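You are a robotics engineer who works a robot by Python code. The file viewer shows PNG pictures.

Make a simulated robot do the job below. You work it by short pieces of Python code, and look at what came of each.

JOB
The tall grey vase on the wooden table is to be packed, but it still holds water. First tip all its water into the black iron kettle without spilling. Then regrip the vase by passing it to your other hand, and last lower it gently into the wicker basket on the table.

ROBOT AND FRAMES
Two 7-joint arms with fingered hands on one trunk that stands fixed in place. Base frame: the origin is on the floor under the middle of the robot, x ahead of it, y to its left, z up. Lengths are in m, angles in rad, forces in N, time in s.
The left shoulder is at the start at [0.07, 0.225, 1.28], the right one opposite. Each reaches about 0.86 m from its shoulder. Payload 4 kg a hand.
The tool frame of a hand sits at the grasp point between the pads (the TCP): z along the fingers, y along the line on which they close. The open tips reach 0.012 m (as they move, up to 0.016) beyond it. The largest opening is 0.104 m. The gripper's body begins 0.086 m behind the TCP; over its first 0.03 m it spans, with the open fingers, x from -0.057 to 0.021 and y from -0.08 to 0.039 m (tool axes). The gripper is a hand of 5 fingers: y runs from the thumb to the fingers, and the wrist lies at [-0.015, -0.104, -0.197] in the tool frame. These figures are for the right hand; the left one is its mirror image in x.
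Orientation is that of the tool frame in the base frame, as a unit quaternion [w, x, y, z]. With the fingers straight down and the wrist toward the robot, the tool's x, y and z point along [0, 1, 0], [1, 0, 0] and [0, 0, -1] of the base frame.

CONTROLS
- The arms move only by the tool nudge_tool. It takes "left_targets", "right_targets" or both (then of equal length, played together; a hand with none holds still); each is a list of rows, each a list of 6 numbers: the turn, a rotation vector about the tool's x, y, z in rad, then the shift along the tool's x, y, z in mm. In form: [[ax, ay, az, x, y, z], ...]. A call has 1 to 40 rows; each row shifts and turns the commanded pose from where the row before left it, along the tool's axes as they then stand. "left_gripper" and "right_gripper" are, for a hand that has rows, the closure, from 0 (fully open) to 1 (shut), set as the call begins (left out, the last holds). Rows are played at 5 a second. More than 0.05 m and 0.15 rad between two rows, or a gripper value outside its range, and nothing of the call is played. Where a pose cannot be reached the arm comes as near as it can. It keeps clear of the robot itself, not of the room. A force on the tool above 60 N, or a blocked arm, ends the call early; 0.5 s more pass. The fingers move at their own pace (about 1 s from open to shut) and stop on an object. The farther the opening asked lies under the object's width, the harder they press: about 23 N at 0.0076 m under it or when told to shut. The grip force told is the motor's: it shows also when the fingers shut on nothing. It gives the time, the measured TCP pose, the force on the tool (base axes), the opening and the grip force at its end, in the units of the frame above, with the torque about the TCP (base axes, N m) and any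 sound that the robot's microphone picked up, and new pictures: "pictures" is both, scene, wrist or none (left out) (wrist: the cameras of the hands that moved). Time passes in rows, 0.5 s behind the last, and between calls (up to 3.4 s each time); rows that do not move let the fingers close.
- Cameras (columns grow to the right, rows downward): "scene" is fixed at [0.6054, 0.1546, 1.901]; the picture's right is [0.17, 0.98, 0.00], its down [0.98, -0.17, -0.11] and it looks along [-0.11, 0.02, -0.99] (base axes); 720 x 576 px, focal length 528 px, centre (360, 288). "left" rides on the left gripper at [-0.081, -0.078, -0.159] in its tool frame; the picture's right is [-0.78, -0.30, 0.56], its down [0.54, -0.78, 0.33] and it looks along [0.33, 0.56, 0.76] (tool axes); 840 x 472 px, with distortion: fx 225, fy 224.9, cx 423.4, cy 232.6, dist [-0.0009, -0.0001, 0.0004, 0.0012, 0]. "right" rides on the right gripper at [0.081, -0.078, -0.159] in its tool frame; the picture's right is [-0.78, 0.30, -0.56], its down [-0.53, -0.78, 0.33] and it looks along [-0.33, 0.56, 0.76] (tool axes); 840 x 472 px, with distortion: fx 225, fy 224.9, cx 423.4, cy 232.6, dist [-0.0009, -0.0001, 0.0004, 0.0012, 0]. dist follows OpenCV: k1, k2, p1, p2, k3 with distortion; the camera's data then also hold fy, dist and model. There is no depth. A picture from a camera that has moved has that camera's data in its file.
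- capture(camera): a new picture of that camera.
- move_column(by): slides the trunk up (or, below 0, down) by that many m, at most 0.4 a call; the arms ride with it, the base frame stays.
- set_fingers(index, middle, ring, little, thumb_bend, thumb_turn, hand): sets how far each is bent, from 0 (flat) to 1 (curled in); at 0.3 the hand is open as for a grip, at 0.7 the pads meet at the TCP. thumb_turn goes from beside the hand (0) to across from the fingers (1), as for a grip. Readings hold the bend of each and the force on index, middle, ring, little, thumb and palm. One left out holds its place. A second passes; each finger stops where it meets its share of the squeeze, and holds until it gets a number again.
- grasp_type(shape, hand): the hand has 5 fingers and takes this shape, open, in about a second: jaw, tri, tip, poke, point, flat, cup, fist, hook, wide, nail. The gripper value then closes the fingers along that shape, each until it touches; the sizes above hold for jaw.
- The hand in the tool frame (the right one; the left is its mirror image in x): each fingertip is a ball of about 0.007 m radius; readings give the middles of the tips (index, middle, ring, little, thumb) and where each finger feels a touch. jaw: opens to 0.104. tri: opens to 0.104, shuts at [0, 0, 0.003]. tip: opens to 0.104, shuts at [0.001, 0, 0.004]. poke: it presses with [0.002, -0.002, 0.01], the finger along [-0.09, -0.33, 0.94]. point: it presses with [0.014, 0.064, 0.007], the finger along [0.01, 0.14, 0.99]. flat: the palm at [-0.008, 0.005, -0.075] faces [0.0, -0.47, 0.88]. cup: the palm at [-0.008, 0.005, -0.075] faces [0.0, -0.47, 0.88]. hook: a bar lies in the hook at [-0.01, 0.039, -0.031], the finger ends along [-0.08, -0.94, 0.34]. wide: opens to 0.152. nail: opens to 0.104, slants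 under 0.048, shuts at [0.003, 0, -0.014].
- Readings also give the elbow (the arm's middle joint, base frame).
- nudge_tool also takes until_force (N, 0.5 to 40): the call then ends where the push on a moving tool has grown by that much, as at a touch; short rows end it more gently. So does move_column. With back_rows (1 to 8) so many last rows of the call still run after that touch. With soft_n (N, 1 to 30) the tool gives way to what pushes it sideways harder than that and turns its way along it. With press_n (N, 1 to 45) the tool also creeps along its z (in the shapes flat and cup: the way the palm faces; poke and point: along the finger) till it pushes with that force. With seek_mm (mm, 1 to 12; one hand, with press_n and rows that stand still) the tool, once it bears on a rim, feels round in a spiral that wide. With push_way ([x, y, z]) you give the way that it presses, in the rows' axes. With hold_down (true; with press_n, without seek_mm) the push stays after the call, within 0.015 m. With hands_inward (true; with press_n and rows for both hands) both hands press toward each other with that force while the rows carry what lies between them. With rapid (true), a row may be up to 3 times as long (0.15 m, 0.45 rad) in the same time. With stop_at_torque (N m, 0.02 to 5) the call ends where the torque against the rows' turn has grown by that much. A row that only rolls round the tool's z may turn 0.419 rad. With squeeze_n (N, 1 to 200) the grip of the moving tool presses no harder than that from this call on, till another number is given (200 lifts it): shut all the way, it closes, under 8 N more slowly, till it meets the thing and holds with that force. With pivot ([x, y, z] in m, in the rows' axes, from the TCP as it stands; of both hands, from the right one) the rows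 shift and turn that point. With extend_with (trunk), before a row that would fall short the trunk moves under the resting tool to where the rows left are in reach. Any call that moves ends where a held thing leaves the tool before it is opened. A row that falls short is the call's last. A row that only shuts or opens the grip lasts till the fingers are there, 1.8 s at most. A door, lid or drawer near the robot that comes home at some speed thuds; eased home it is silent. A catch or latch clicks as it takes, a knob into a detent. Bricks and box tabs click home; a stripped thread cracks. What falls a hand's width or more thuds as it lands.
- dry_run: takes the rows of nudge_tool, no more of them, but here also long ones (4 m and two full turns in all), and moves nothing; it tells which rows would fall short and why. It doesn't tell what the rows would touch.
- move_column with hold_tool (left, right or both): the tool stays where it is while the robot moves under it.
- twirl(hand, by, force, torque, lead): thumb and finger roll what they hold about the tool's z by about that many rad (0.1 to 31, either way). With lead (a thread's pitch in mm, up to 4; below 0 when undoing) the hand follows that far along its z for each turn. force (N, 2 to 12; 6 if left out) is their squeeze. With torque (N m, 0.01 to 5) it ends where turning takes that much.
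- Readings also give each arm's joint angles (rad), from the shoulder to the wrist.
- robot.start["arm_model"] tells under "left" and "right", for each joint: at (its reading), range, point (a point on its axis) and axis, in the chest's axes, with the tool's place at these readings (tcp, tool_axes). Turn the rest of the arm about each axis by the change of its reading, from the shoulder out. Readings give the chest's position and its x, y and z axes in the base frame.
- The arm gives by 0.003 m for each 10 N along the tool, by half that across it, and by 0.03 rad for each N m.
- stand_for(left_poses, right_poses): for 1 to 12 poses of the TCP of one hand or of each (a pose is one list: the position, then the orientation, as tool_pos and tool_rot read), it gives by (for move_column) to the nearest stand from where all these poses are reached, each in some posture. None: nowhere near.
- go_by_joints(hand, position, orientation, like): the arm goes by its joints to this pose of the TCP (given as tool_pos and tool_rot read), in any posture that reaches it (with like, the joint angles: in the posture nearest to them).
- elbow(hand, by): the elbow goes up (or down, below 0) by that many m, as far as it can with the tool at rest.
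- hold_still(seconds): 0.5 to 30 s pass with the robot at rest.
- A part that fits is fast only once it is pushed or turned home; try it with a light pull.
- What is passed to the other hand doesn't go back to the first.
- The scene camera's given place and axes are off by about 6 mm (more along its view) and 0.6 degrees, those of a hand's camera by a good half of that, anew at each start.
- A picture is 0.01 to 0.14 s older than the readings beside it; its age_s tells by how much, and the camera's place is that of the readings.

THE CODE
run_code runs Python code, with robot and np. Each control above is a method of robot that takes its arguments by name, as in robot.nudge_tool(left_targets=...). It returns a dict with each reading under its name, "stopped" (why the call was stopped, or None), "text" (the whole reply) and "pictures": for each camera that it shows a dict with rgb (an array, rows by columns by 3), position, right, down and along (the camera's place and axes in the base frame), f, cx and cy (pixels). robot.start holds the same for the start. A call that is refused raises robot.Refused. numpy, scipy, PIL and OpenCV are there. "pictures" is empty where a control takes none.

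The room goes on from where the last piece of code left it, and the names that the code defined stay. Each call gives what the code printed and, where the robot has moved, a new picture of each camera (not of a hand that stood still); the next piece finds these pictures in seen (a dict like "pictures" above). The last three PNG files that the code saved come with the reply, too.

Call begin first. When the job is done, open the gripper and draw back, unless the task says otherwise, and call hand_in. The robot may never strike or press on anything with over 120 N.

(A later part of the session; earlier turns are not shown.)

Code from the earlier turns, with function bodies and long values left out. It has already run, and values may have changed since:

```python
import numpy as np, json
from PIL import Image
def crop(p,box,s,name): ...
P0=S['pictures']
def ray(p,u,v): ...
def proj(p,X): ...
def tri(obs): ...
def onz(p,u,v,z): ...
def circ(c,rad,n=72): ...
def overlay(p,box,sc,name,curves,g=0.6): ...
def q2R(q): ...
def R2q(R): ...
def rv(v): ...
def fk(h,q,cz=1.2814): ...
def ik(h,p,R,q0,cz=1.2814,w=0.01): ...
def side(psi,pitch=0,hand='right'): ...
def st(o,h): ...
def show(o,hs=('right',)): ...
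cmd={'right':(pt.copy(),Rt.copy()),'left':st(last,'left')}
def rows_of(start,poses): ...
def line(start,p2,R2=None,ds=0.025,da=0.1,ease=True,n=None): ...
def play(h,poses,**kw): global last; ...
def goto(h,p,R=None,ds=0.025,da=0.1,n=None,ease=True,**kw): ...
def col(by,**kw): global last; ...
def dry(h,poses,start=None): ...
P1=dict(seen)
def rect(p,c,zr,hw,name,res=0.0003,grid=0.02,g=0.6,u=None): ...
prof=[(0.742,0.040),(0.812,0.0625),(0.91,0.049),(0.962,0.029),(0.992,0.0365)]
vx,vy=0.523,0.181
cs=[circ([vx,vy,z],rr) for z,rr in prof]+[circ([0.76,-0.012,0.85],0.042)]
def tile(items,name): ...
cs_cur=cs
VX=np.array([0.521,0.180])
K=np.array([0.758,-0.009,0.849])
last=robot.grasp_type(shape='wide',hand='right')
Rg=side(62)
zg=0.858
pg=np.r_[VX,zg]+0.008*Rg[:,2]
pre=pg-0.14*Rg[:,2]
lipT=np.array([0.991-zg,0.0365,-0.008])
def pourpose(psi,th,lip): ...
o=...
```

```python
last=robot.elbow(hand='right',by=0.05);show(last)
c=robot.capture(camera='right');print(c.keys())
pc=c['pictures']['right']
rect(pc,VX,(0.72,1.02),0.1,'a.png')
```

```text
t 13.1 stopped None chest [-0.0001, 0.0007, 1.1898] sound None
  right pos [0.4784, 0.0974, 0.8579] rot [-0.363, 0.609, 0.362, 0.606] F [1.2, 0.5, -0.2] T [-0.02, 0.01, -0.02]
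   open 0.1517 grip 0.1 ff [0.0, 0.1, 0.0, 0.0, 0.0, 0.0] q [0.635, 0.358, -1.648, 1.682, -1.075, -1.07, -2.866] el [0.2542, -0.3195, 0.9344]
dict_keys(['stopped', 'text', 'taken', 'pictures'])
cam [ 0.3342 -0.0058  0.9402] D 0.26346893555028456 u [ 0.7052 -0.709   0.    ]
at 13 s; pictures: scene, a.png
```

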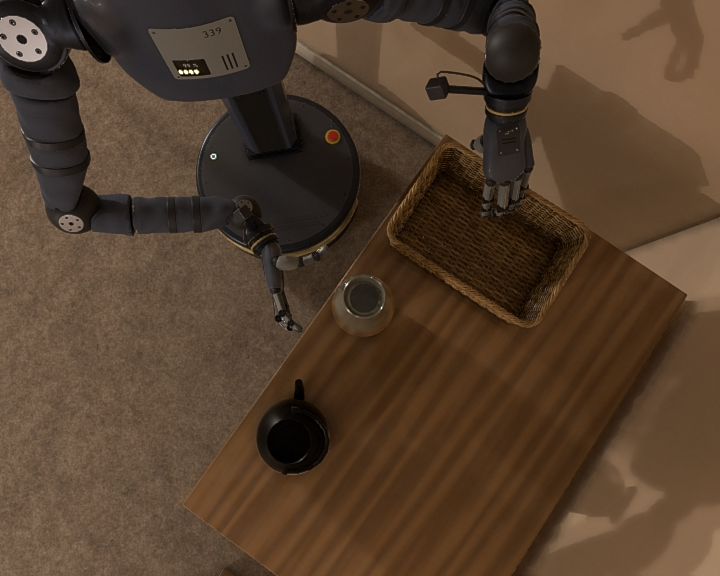

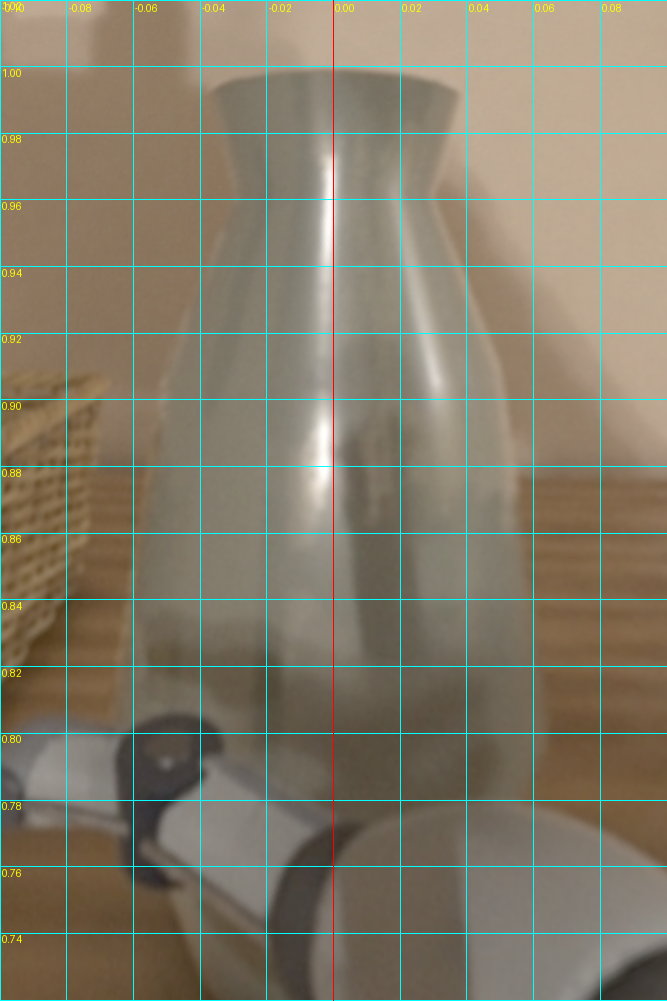

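```python
for d in [0.06,0.045,0.035,0.028,0.022,0.017,0.012,0.008]:
    goto('right',pg-d*Rg[:,2],Rg,ds=0.008)
    print(d,last['right_finger forces'],last['right_contact_force'],last['right_joint angles'][6],[ (k,last[k]) for k in last if 'touch' in k])
    if max(last['right_finger forces'])>0.4:break
```

```text
right err mm [-0.8  0.3 -0.3] rot [-0.002  0.004 -0.003]
0.06 [0.0, 0.0, 0.1, 0.1, 0.1, 0.0] [-1.1, -0.6, 1.0] -2.866 []
right err mm [-0.1  0.8 -0.1] rot [-0.002  0.004 -0.003]
0.045 [0.0, 0.0, 0.0, 0.1, 0.0, 0.1] [0.2, -0.5, 0.4] -2.866 []
right err mm [ 0.3  0.4 -0.9] rot [-0.002  0.004 -0.003]
0.035 [0.1, 0.0, 0.0, 0.1, 0.0, 0.0] [0.5, -0.1, 0.0] -2.862 []
right err mm [-0.1  0.9  0. ] rot [-0.002  0.004 -0.003]
0.028 [0.0, 0.1, 0.0, 0.0, 0.0, 0.1] [0.0, -0.5, -0.4] -2.859 []
right err mm [0.4 0.2 0.1] rot [-0.002  0.004 -0.003]
0.022 [0.1, 0.0, 0.0, 0.0, 0.0, 0.1] [-0.3, 0.4, 0.3] -2.861 []
right err mm [0.8 0.5 0.1] rot [-0.002  0.004 -0.003]
0.017 [0.0, 0.0, 0.0, 0.1, 0.0, 0.1] [-0.7, 0.0, 0.1] -2.854 []
right err mm [ 0.4 -0.1  0.5] rot [-0.002  0.004 -0.003]
0.012 [0.0, 0.1, 0.1, 0.1, 0.1, 0.1] [0.7, -0.4, -0.1] -2.855 []
right err mm [-0.7  0.4 -0.3] rot [-0.002  0.004 -0.001]
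0.008 [0.1, 0.1, 0.1, 0.0, 1.7, 0.0] [-1.2, -0.5, 0.6] -2.848 [('right_touch', [None, None, None, None, [-0.0039, -0.0508, -0.0323]])]
at 21 s; pictures: scene, right
```

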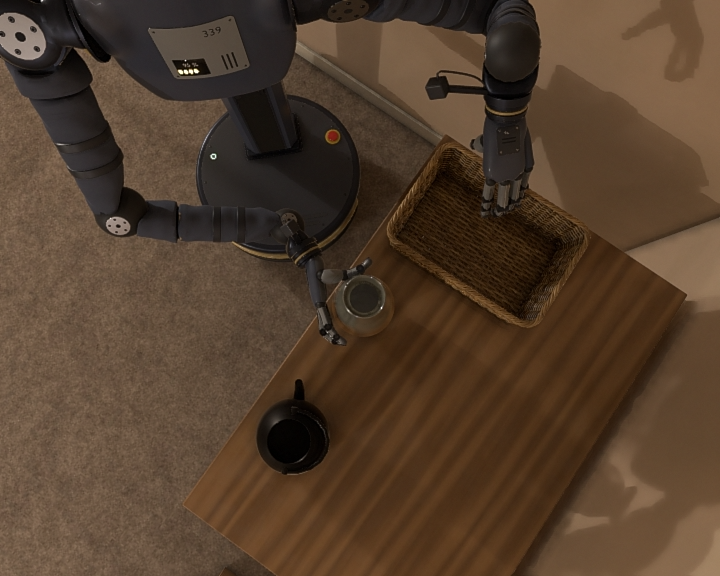

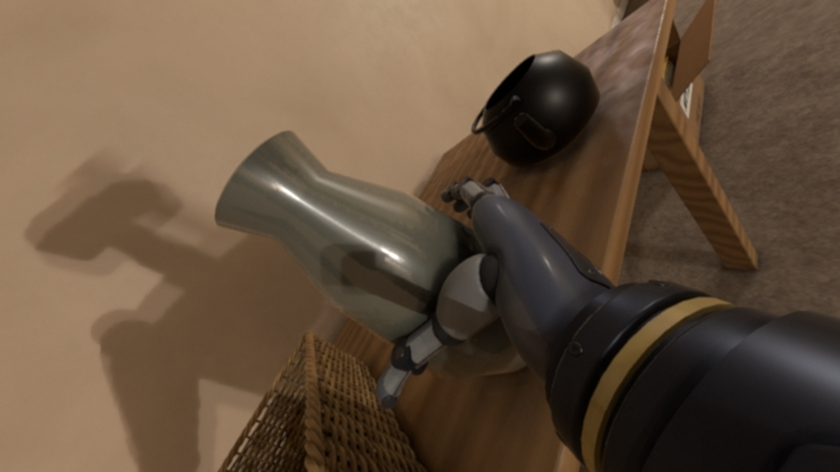

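```python
crop(seen['scene'],(290,230,420,360),8,'a.png')
pl=robot.capture(camera='left')['pictures']['left']
crop(pl,(500,0,760,220),4,'b.png')
print(last['text'])
```

```text
t: 20.7
left_tool_pos: [0.3646, 0.4057, 1.0486]
left_tool_rot: [0.0, 0.707, 0.707, 0.0]
left_contact_force: [0.3, 1.1, -0.3]
left_wrist_torque: [0.01, 0.02, -0.02]
left_opening: 0.1035
left_grip_force: 0.1
left_shape: jaw
left_bend: [0.3, 0.3, 0.3, 0.3, 0.3, 0.97]
left_finger forces: [0.0, 0.0, 0.0, 0.0, 0.1, 0.1]
left_fingertips: [[-0.0047, 0.058, 0.0025], [0.0108, 0.0593, 0.0036], [0.0282, 0.0597, -0.0001], [0.0432, 0.057, -0.0188], [0.0002, -0.0591, 0.0021]]
left_joint angles: [-0.143, 1.002, 0.773, 2.37, 1.225, -1.78, 0.356]
left_elbow: [0.0593, 0.5127, 1.0231]
right_tool_pos: [0.5203, 0.1804, 0.8577]
right_tool_rot: [-0.364, 0.608, 0.364, 0.605]
right_contact_force: [-1.2, -0.5, 0.6]
right_wrist_torque: [-0.03, 0.02, 0.05]
right_opening: 0.1517
right_grip_force: 0.0
right_shape: wide
right_bend: [0.14, 0.16, 0.13, 0.0, 0.0, 1.0]
right_finger forces: [0.1, 0.1, 0.1, 0.0, 1.7, 0.0]
right_fingertips: [[0.0064, 0.0824, -0.0144], [-0.0116, 0.0832, -0.0145], [-0.0281, 0.082, -0.0173], [-0.0454, 0.0779, -0.0377], [0.0006, -0.0834, -0.0158]]
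right_touch: [-, -, -, -, [-0.0039, -0.0508, -0.0323]]
right_joint angles: [0.686, 0.094, -1.614, 1.381, -1.019, -1.005, -2.848]
right_elbow: [0.2772, -0.2366, 0.9324]
right joints allow a turn about the tool's z of: [1.92, -1.745]
trunk travel left (down, up): [-0.685, 0.255]
chest position: [-0.0007, 0.0005, 1.1901]
chest axes: [[1.0, 0.0, 0.0002], [0.0, 1.0, -0.0001], [-0.0002, 0.0001, 1.0]]
at 21 s; pictures: a.png, b.png
```

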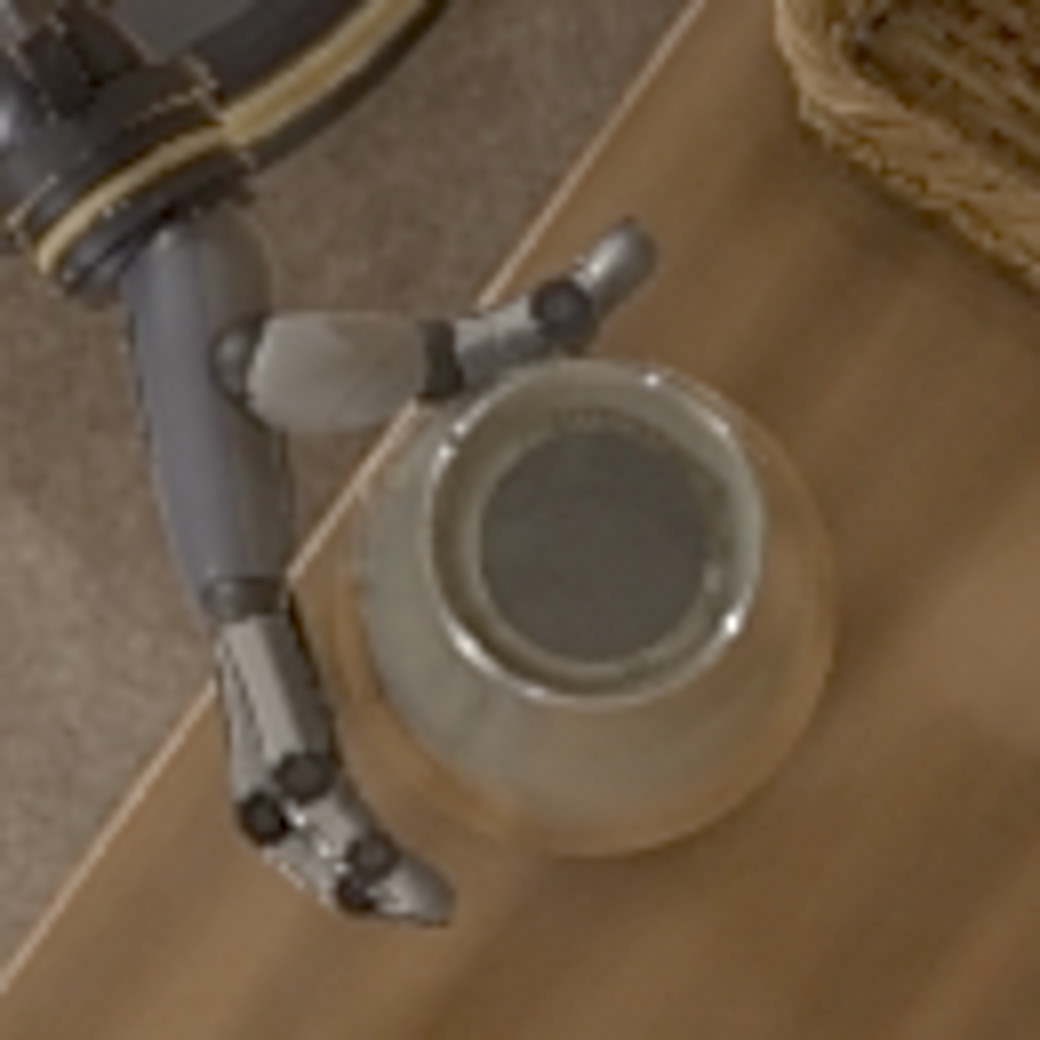

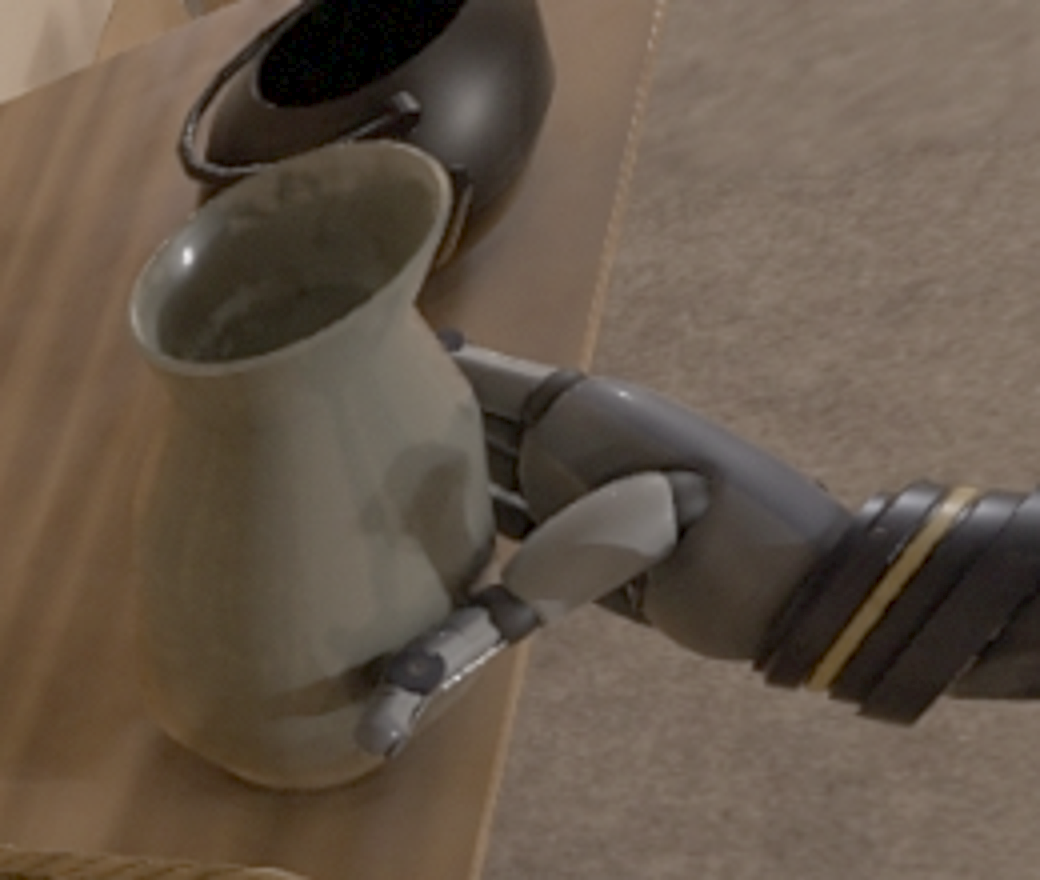

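```python
def rel(h,d,**kw):
    p,R=cmd[h];return goto(h,p+R@np.array(d),R,**kw)
def touch(h='right'):
    print('  ff',last[h+'_finger forces'],'touch',last.get(h+'_touch'),'F',last[h+'_contact_force'],'T',last[h+'_wrist_torque'],'open',last[h+'_opening'],'grip',last[h+'_grip_force'],'bend',last[h+'_bend'])
for i in range(4):
    rel('right',[0,-0.002,0.0025]);touch()
    ff=last['right_finger forces']
    if max(ff[:4]+ff[5:])>0.4 or ff[4]>3:break
```

```text
right err mm [-0.3  1.   0.1] rot [-0.002  0.004 -0.001]
  ff [0.0, 0.1, 0.0, 0.0, 0.7, 0.0] touch [None, None, None, None, [-0.003, -0.0479, -0.0348]] F [-1.0, -0.5, -0.3] T [0.01, 0.01, 0.0] open 0.1517 grip 0.0 bend [0.14, 0.16, 0.13, 0.0, 0.0, 1.0]
right err mm [-0.5 -0.3 -0.2] rot [-0.002  0.004 -0.001]
  ff [0.0, 0.0, 0.1, 0.0, 1.2, 0.0] touch [None, None, None, None, [-0.0064, -0.0368, -0.047]] F [-1.9, -1.1, -0.7] T [0.01, 0.04, 0.04] open 0.1517 grip 0.0 bend [0.14, 0.16, 0.13, 0.0, 0.0, 1.0]
right err mm [-0.5 -1.2 -0.3] rot [-0.005  0.002 -0.003]
  ff [0.0, 0.0, 0.0, 1.2, 1.3, 0.0] touch [None, None, None, [-0.048, 0.0433, -0.0558], [-0.0057, -0.0376, -0.0464]] F [-0.9, -2.4, 0.8] T [-0.06, 0.0, 0.02] open 0.1517 grip 0.1 bend [0.14, 0.16, 0.13, 0.0, 0.0, 1.0]
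at 23 s; pictures: scene, right
```

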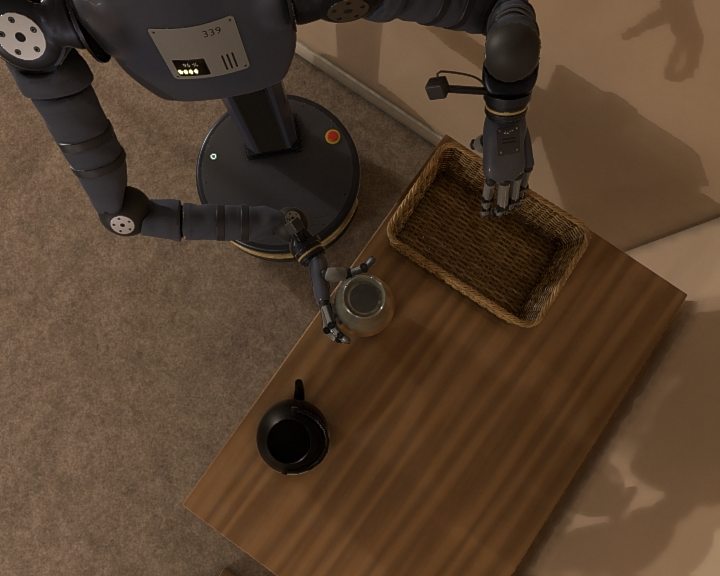

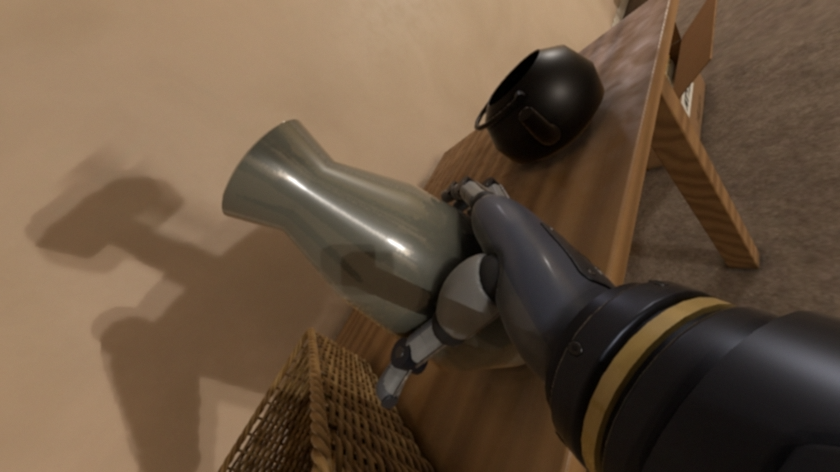

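```python
play('right',[cmd['right']]*8,right_gripper=1.0,squeeze_n=8);touch();print(last['right_fingertips'])
```

```text
right err mm [ 0.2 -1.5  0.6] rot [-0.001  0.004 -0.006]
  ff [5.5, 2.8, 2.0, 0.1, 7.5, 0.1] touch [[0.0072, 0.056, -0.0224], [-0.0121, 0.0609, 0.0016], [-0.029, 0.0622, -0.0236], None, [-0.0038, -0.0455, -0.0382]] F [2.2, -2.9, 0.9] T [-0.02, -0.01, -0.04] open 0.1324 grip 7.6 bend [0.26, 0.26, 0.24, 0.0, 0.0, 1.0]
[[0.0057, 0.0667, -0.0015], [-0.0107, 0.0663, -0.0001], [-0.0272, 0.0698, -0.005], [-0.0454, 0.0779, -0.0377], [0.0009, -0.0809, -0.0119]]
at 25 s; pictures: scene, right
```

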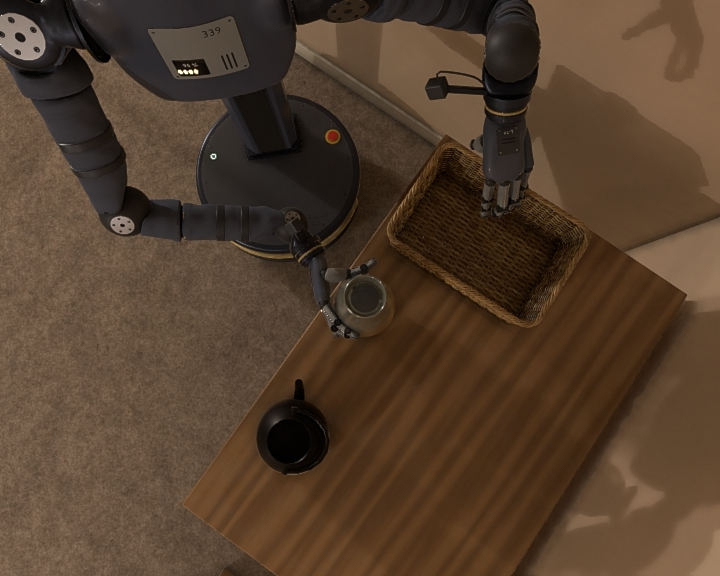

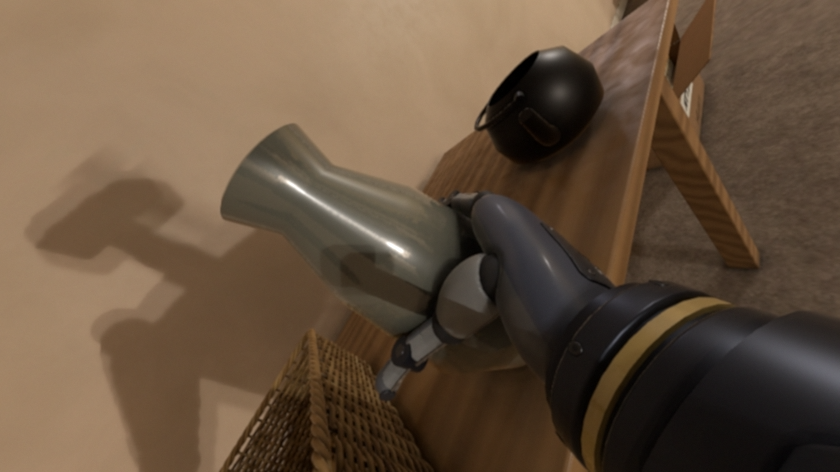

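```python
play('right',[cmd['right']]*5,right_gripper=0.0);touch()
rel('right',[0,0.002,-0.008],ds=0.005)
rel('right',[0.044,0,0],ds=0.012);touch()
rel('right',[0,-0.002,0.008],ds=0.005);touch()
for i in range(5):
    ff=last['right_finger forces']
    if max(ff)>0.4:break
    rel('right',[0,-0.0008,0.0025]);touch()
print(cmd['right'][0])
```

```text
right err mm [-0.8  0.5 -0.6] rot [-0.002  0.004 -0.003]
  ff [0.1, 0.1, 0.1, 0.7, 0.9, 0.0] touch [None, None, None, [-0.0485, 0.0428, -0.0555], [-0.0065, -0.0375, -0.0458]] F [-0.5, -0.6, -0.2] T [-0.09, 0.05, -0.02] open 0.1519 grip 0.1 bend [0.14, 0.16, 0.13, 0.0, 0.0, 1.0]
right err mm [-1.6 -0.   0.1] rot [-0.001  0.004 -0.002]
right err mm [ 0.4  0.4 -0.3] rot [-0.001  0.004 -0.002]
  ff [0.0, 0.1, 0.0, 0.0, 0.1, 0.0] touch None F [-0.5, 0.9, 0.4] T [0.03, 0.01, -0.01] open 0.1519 grip 0.0 bend [0.14, 0.16, 0.13, 0.0, 0.0, 1.0]
right err mm [-1.   1.   0.3] rot [-0.001  0.004 -0.002]
  ff [0.1, 0.0, 0.0, 0.0, 0.1, 0.0] touch None F [0.4, -0.5, 0.2] T [0.0, -0.02, 0.0] open 0.1519 grip 0.0 bend [0.14, 0.16, 0.13, 0.0, 0.0, 1.0]
right err mm [-0.2 -0.3 -0.4] rot [-0.001  0.004 -0.002]
  ff [0.0, 0.1, 0.0, 0.0, 0.1, 0.0] touch None F [0.0, 0.2, -0.9] T [-0.02, 0.01, 0.01] open 0.1519 grip 0.0 bend [0.14, 0.16, 0.13, 0.0, 0.0, 1.0]
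right err mm [ 0.2  0.4 -1.2] rot [-0.001  0.004 -0.002]
  ff [0.0, 0.0, 0.0, 0.5, 0.0, 0.0] touch [None, None, None, [-0.0478, 0.0435, -0.0559], None] F [0.3, -1.5, -0.1] T [-0.02, -0.01, -0.01] open 0.1519 grip 0.1 bend [0.14, 0.16, 0.13, 0.0, 0.0, 1.0]
[0.5202 0.1946 0.902 ]
at 33 s; pictures: scene, right
```

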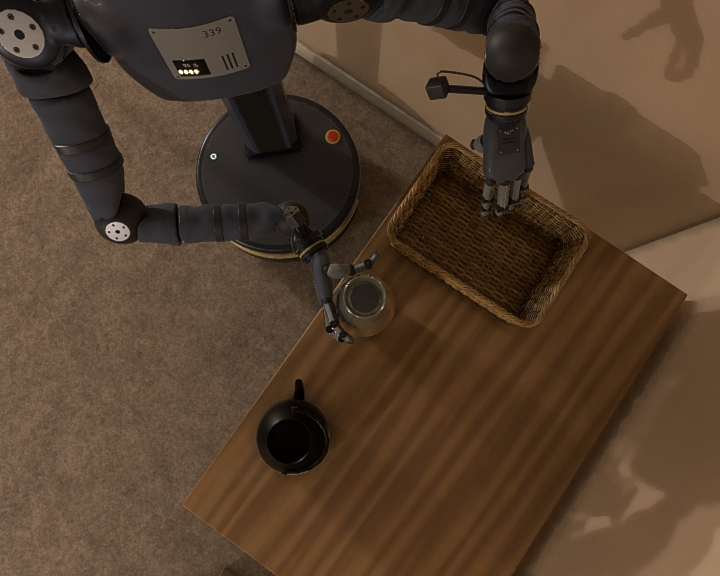

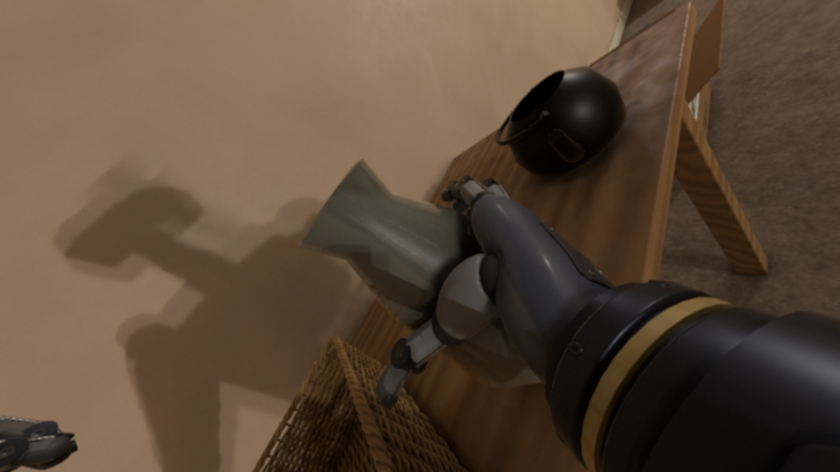

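```python
rel('right',[0,0.002,0.0005]);touch()
play('right',[cmd['right']]*10,right_gripper=1.0,squeeze_n=8);touch();print(last['right_fingertips'])
crop(robot.capture(camera='scene')['pictures']['scene'],(290,230,420,360),8,'a.png')
```

```text
right err mm [ 0.9 -0.5 -1.5] rot [-0.001  0.004 -0.002]
  ff [0.0, 0.1, 0.0, 0.0, 0.1, 0.0] touch None F [0.4, -0.2, -0.2] T [0.03, 0.0, -0.01] open 0.1519 grip 0.1 bend [0.14, 0.16, 0.13, 0.0, 0.0, 1.0]
right err mm [ 1.2 -0.6 -1.4] rot [-0.001  0.002 -0.004]
  ff [0.9, 3.8, 1.3, 0.1, 4.7, 0.0] touch [[0.007, 0.0485, -0.0256], [-0.0125, 0.0519, 0.0], [-0.0292, 0.054, -0.0273], None, [0.0004, -0.0439, -0.0342]] F [1.0, -0.2, 0.6] T [-0.05, -0.06, -0.11] open 0.1118 grip 7.9 bend [0.31, 0.32, 0.28, 0.02, 0.37, 0.98]
[[0.0058, 0.0608, 0.0004], [-0.011, 0.0559, 0.004], [-0.027, 0.0621, -0.0016], [-0.0449, 0.076, -0.0347], [-0.0002, -0.0576, 0.0004]]
at 36 s; pictures: scene, right, a.png
```

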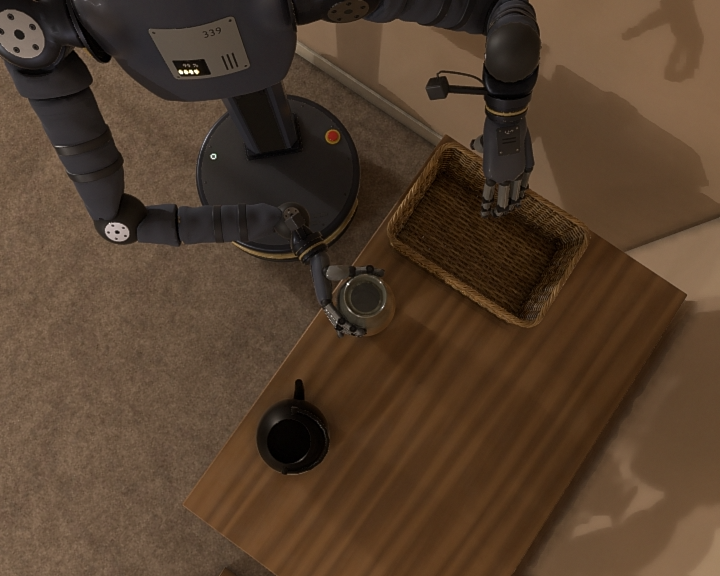

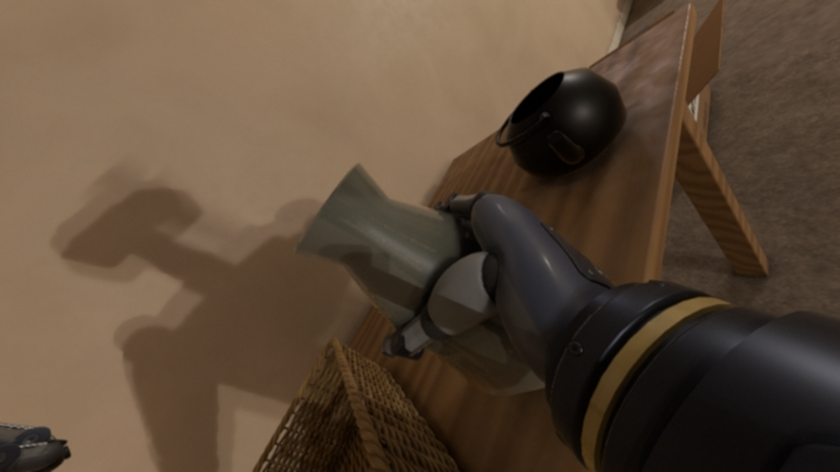

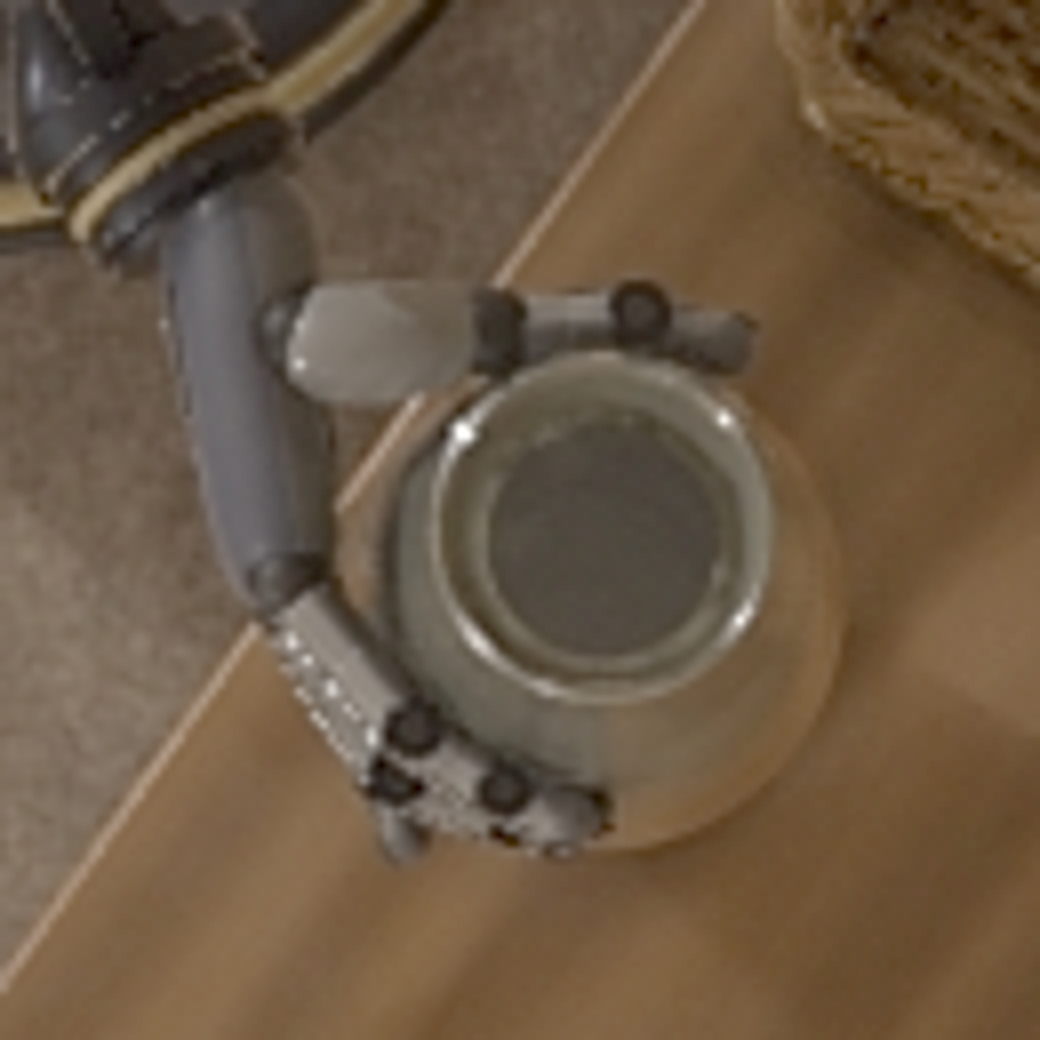

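```python
play('right',[cmd['right']]*6,right_gripper=1.0,squeeze_n=15);touch();print(last['right_fingertips'])
play('right',[cmd['right']]*8,right_gripper=1.0,squeeze_n=200);touch();print(last['right_fingertips'])
crop(robot.capture(camera='scene')['pictures']['scene'],(290,230,420,360),8,'a.png')
```

```text
right err mm [ 1.1 -0.6 -1.3] rot [-0.001  0.002 -0.004]
  ff [4.5, 7.3, 2.6, 0.0, 11.9, 0.1] touch [[0.0073, 0.0492, -0.0256], [-0.0114, 0.0514, 0.0012], [-0.0297, 0.0538, -0.0281], None, [0.0004, -0.049, -0.0213]] F [0.9, 0.6, 0.4] T [-0.05, -0.07, -0.01] open 0.1104 grip 15.2 bend [0.33, 0.33, 0.29, 0.02, 0.38, 0.98]
[[0.0063, 0.0564, 0.0009], [-0.0114, 0.0545, 0.0042], [-0.0264, 0.0615, -0.0017], [-0.0449, 0.076, -0.0347], [-0.0004, -0.0546, 0.0014]]
right err mm [ 0.7 -0.9 -1.2] rot [-0.001  0.001 -0.001]
  ff [12.6, 10.2, 3.5, 0.1, 24.6, 0.0] touch [[0.0067, 0.049, -0.0259], [-0.012, 0.051, 0.0004], [-0.0298, 0.0536, -0.0275], None, [0.0005, -0.0505, -0.0199]] F [0.0, -0.6, -0.4] T [0.01, -0.1, 0.03] open 0.0954 grip 23.5 bend [0.33, 0.33, 0.29, 0.04, 0.38, 0.97]
[[0.0072, 0.0573, 0.0016], [-0.0114, 0.0545, 0.0042], [-0.0264, 0.0615, -0.0017], [-0.0449, 0.076, -0.0347], [-0.0001, -0.0564, 0.0013]]
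at 39 s; pictures: scene, right, a.png
```

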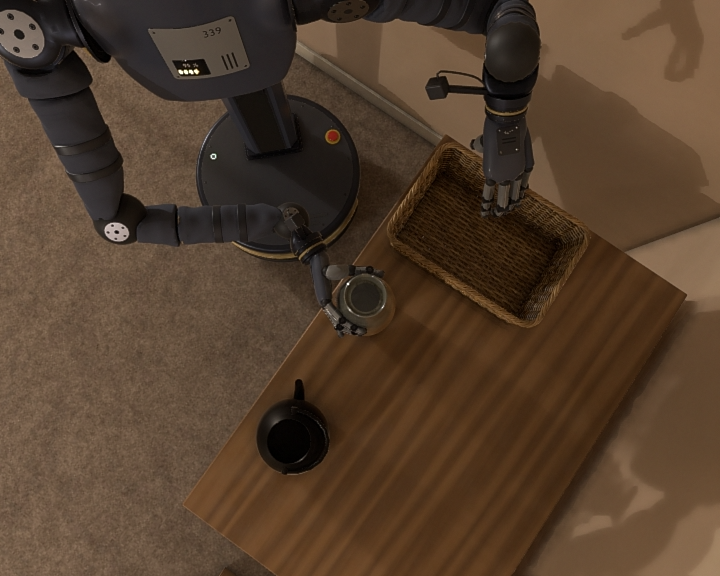

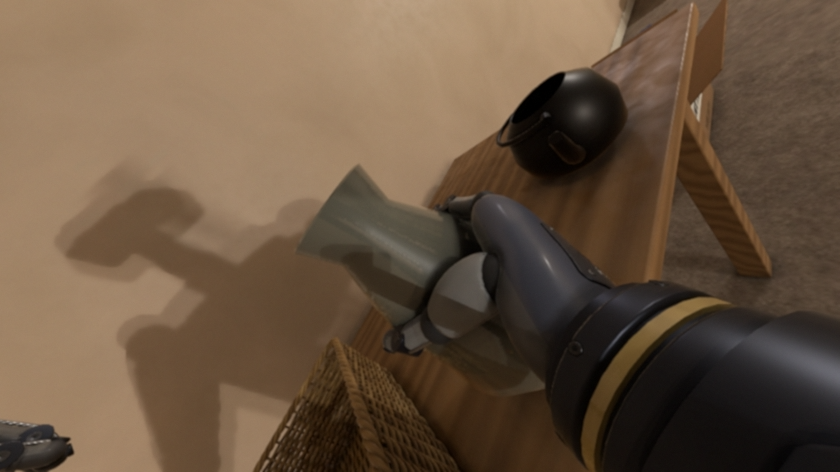

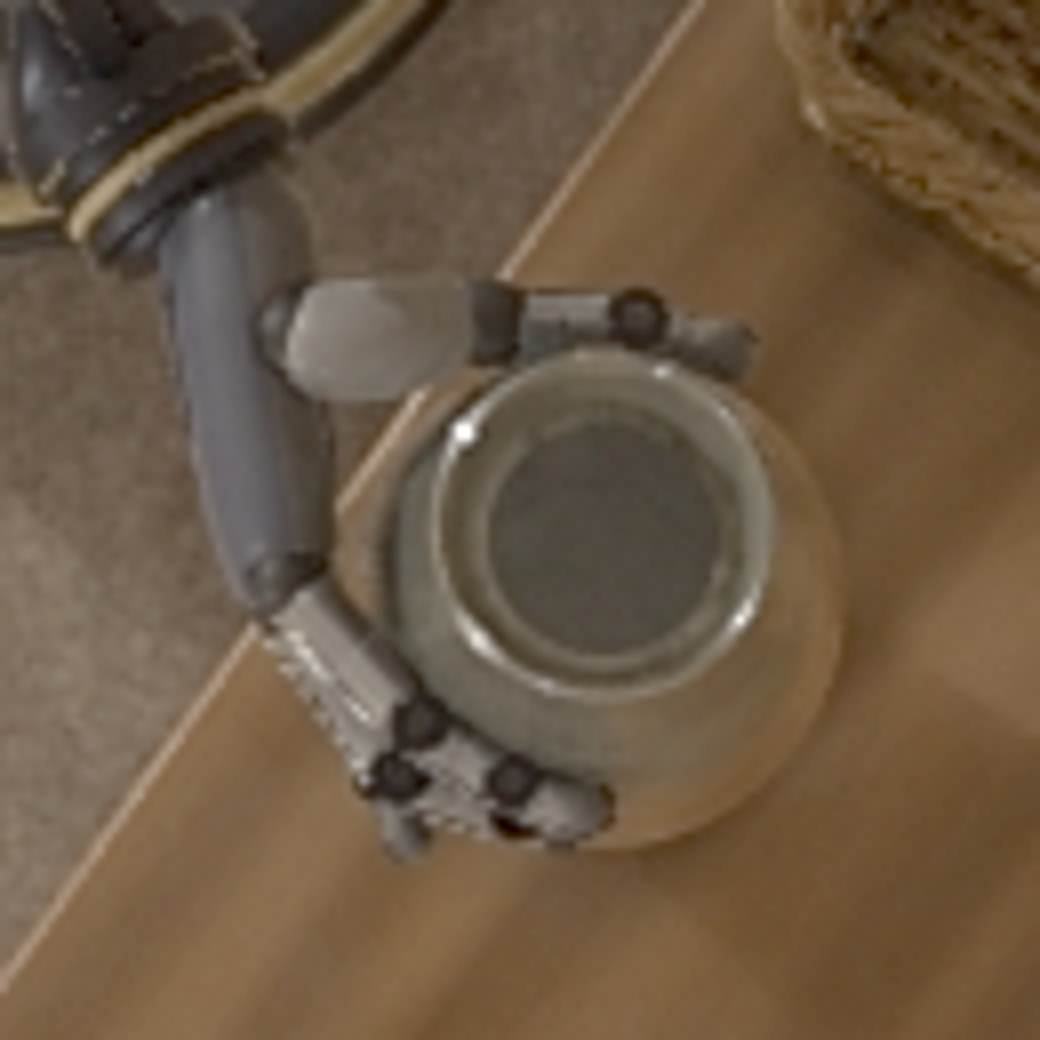

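```python
G0=robot.capture(camera='right')['pictures']['right']
last=robot.hold_still(seconds=2);touch()
goto('right',cmd['right'][0]+[0,0,0.014],ds=0.003);touch()
last=robot.hold_still(seconds=3);touch();show(last)
G1=robot.capture(camera='right')['pictures']['right']
def sbs(ps,box,sc,name):
    ims=[]
    for p in ps:
        crop(p,box,sc,name);ims.append(Image.open(name).copy())
    o=Image.new('RGB',(sum(i.width for i in ims),ims[0].height));x=0
    for i in ims:o.paste(i,(x,0));x+=i.width
    o.save(name)
sbs([G0,G1],(280,140,570,420),2.5,'a.png')
```

```text
ff [12.9, 10.8, 5.5, 0.1, 28.3, 0.1] touch [[0.0067, 0.0489, -0.0263], [-0.0118, 0.0522, 0.0007], [-0.0297, 0.0537, -0.0266], None, [0.0, -0.0489, -0.019]] F [-0.4, 0.8, 0.0] T [-0.03, -0.06, 0.05] open 0.0954 grip 22.8 bend [0.33, 0.33, 0.29, 0.04, 0.38, 0.97]
right err mm [ 2.1 -1.3  1. ] rot [-0.001 -0.004 -0.004]
  ff [11.0, 15.1, 4.8, 0.1, 26.6, 0.0] touch [[0.0052, 0.043, -0.0218], [-0.0124, 0.0473, 0.0029], [-0.0285, 0.0521, -0.0045], None, [-0.0012, -0.0473, -0.018]] F [0.1, -1.0, -0.9] T [-0.04, -0.21, -0.01] open 0.0891 grip 23.2 bend [0.37, 0.36, 0.32, 0.02, 0.38, 0.98]
  ff [10.0, 14.4, 4.9, 0.0, 25.9, 0.0] touch [[0.0062, 0.0429, -0.0231], [-0.0108, 0.0472, 0.0037], [-0.0275, 0.0535, -0.004], None, [-0.0004, -0.0467, -0.0178]] F [0.4, -1.1, 0.5] T [-0.06, -0.19, -0.06] open 0.0911 grip 22.6 bend [0.36, 0.36, 0.32, 0.03, 0.39, 0.98]
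t 46.5 stopped None chest [-0.0005, 0.0001, 1.1891] sound None
  right pos [0.5221, 0.1928, 0.9178] rot [-0.362, 0.606, 0.364, 0.607] F [0.4, -1.1, 0.5] T [-0.06, -0.19, -0.06]
   open 0.0911 grip 22.6 ff [10.0, 14.4, 4.9, 0.0, 25.9, 0.0] q [0.819, 0.089, -1.656, 1.525, -0.833, -1.105, -2.969] el [0.308, -0.2373, 0.9621]
at 46 s; pictures: scene, right, a.png
```

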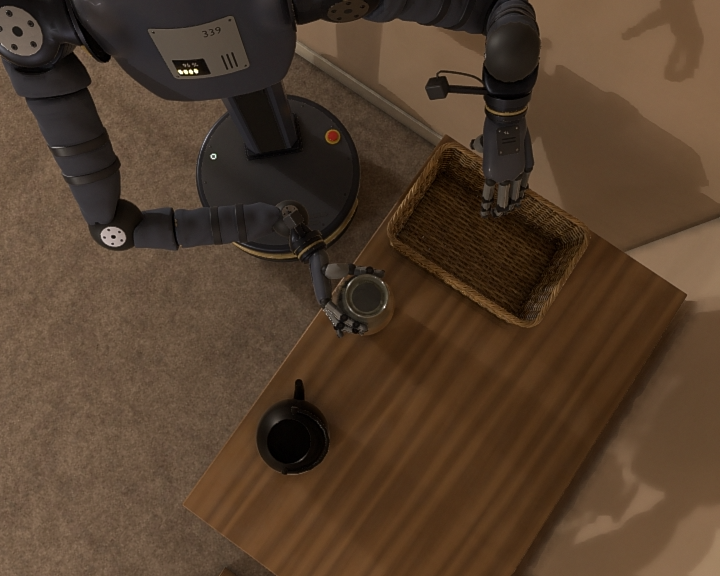

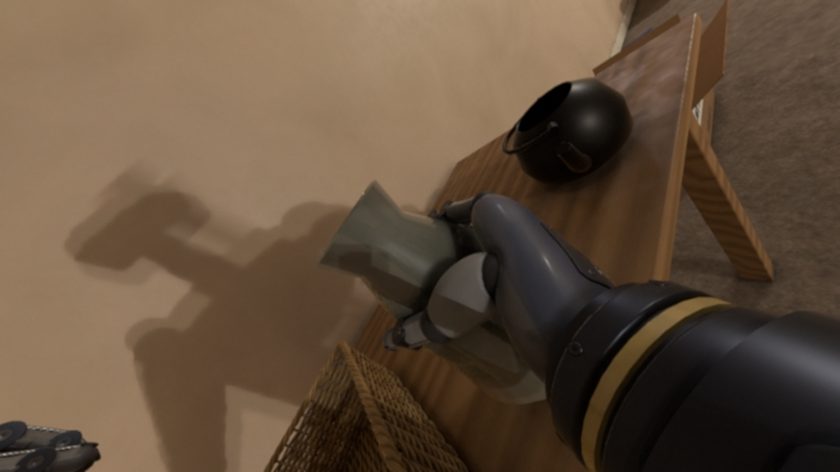

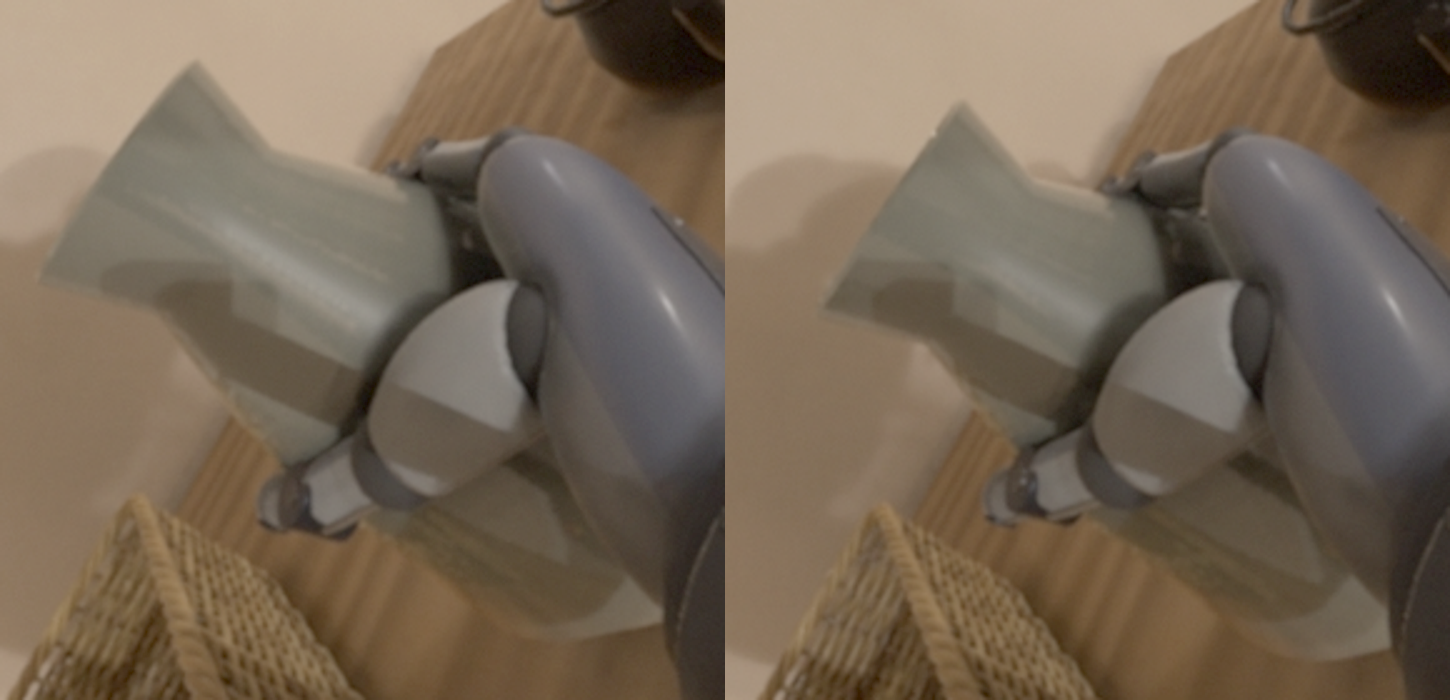

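```python
play('right',[cmd['right']]*5,right_gripper=0.0);touch()
goto('right',cmd['right'][0]+[0,0,-0.022]-0.004*Rg[:,2],ds=0.008);touch()
play('right',[cmd['right']]*12,right_gripper=1.0);touch()
for i in range(5):
    play('right',[(cmd['right'][0]+[0,0,0.0015],Rg)]);touch();print('   z',last['right_tool_pos'])
```

```text
right err mm [-0.1 -0.8  1.9] rot [-0.002 -0.003 -0.003]
  ff [0.1, 0.0, 0.0, 0.0, 0.5, 0.0] touch [None, None, None, None, [-0.0072, -0.037, -0.0462]] F [-0.6, 0.3, 1.4] T [-0.01, 0.04, -0.04] open 0.1517 grip 0.1 bend [0.14, 0.16, 0.13, 0.0, 0.0, 1.0]
right err mm [-0.6  0.5  0.4] rot [-0.002 -0.003 -0.003]
  ff [0.0, 0.0, 0.0, 0.0, 0.8, 0.0] touch [None, None, None, None, [-0.0063, -0.0369, -0.0469]] F [-1.1, -0.1, 0.2] T [-0.01, 0.03, 0.0] open 0.1518 grip 0.1 bend [0.14, 0.16, 0.13, 0.0, 0.0, 1.0]
right err mm [ 0.9 -1.6  0.9] rot [-0.008 -0.009 -0.007]
  ff [14.6, 13.2, 6.2, 0.0, 32.2, 0.1] touch [[0.0065, 0.0455, -0.0002], [-0.0108, 0.0478, 0.0023], [-0.028, 0.0511, -0.0021], None, [0.0024, -0.0496, -0.031]] F [0.4, -3.7, 0.1] T [-0.09, -0.22, 0.0] open 0.1023 grip 23.2 bend [0.37, 0.36, 0.33, 0.16, 0.38, 0.96]
right err mm [ 0.9 -1.6 -0.3] rot [-0.008 -0.009 -0.007]
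  ff [14.0, 12.7, 5.9, 0.2, 31.1, 0.0] touch [[0.0061, 0.0459, -0.0011], [-0.0114, 0.0484, 0.0034], [-0.0285, 0.0513, -0.0021], None, [0.0025, -0.0501, -0.0313]] F [0.7, -3.1, 1.7] T [-0.11, -0.15, -0.02] open 0.1013 grip 23.2 bend [0.37, 0.36, 0.33, 0.17, 0.21, 0.96]
   z [0.5212, 0.189, 0.8952]
right err mm [ 1.2 -1.6 -1.6] rot [-0.007 -0.008 -0.005]
  ff [14.4, 14.0, 7.9, 0.8, 36.2, 0.1] touch [[0.0066, 0.0473, -0.0009], [-0.0114, 0.0476, 0.0028], [-0.0278, 0.051, -0.0007], [-0.0465, 0.0358, -0.0499], [0.0012, -0.0501, -0.0309]] F [0.8, -2.5, -3.2] T [-0.1, -0.15, -0.04] open 0.1003 grip 22.9 bend [0.36, 0.35, 0.33, 0.19, 0.38, 0.96]
   z [0.5215, 0.189, 0.8954]
right err mm [ 1.   0.4 -2.8] rot [-0.002 -0.008 -0.004]
  ff [13.2, 13.2, 6.7, 0.0, 33.1, 0.1] touch [[0.0058, 0.045, 0.0002], [-0.0122, 0.0482, 0.0033], [-0.0289, 0.0506, -0.0004], None, [0.0013, -0.0505, -0.0304]] F [-0.6, 0.3, -8.5] T [0.03, -0.13, 0.0] open 0.1015 grip 23.7 bend [0.37, 0.36, 0.33, 0.22, 0.38, 0.97]
   z [0.5213, 0.191, 0.8957]
right err mm [-0.9 -0.7 -3.8] rot [-0.001 -0.006 -0.002]
  ff [12.2, 12.8, 6.6, 3.8, 35.2, 0.1] touch [[0.0061, 0.0462, -0.0005], [-0.0118, 0.0466, 0.0027], [-0.029, 0.0502, -0.0007], [-0.0469, 0.0355, -0.0491], [0.002, -0.051, -0.0306]] F [-0.5, 0.1, -9.0] T [0.02, -0.11, -0.01] open 0.1011 grip 23.2 bend [0.37, 0.36, 0.34, 0.24, 0.21, 0.97]
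   z [0.5194, 0.1899, 0.8962]
right err mm [ 0.8  1.4 -3.7] rot [-0.001 -0.006 -0.002]
  ff [12.2, 12.8, 6.6, 4.5, 35.7, 0.0] touch [[0.0055, 0.0451, -0.0001], [-0.0128, 0.0474, 0.0028], [-0.0294, 0.05, -0.0015], [-0.0471, 0.0358, -0.0486], [0.0017, -0.0511, -0.0309]] F [0.8, -0.8, -8.6] T [0.07, -0.1, 0.01] open 0.101 grip 22.8 bend [0.37, 0.36, 0.34, 0.25, 0.38, 0.96]
   z [0.5211, 0.192, 0.8978]
at 56 s; pictures: scene, right
```

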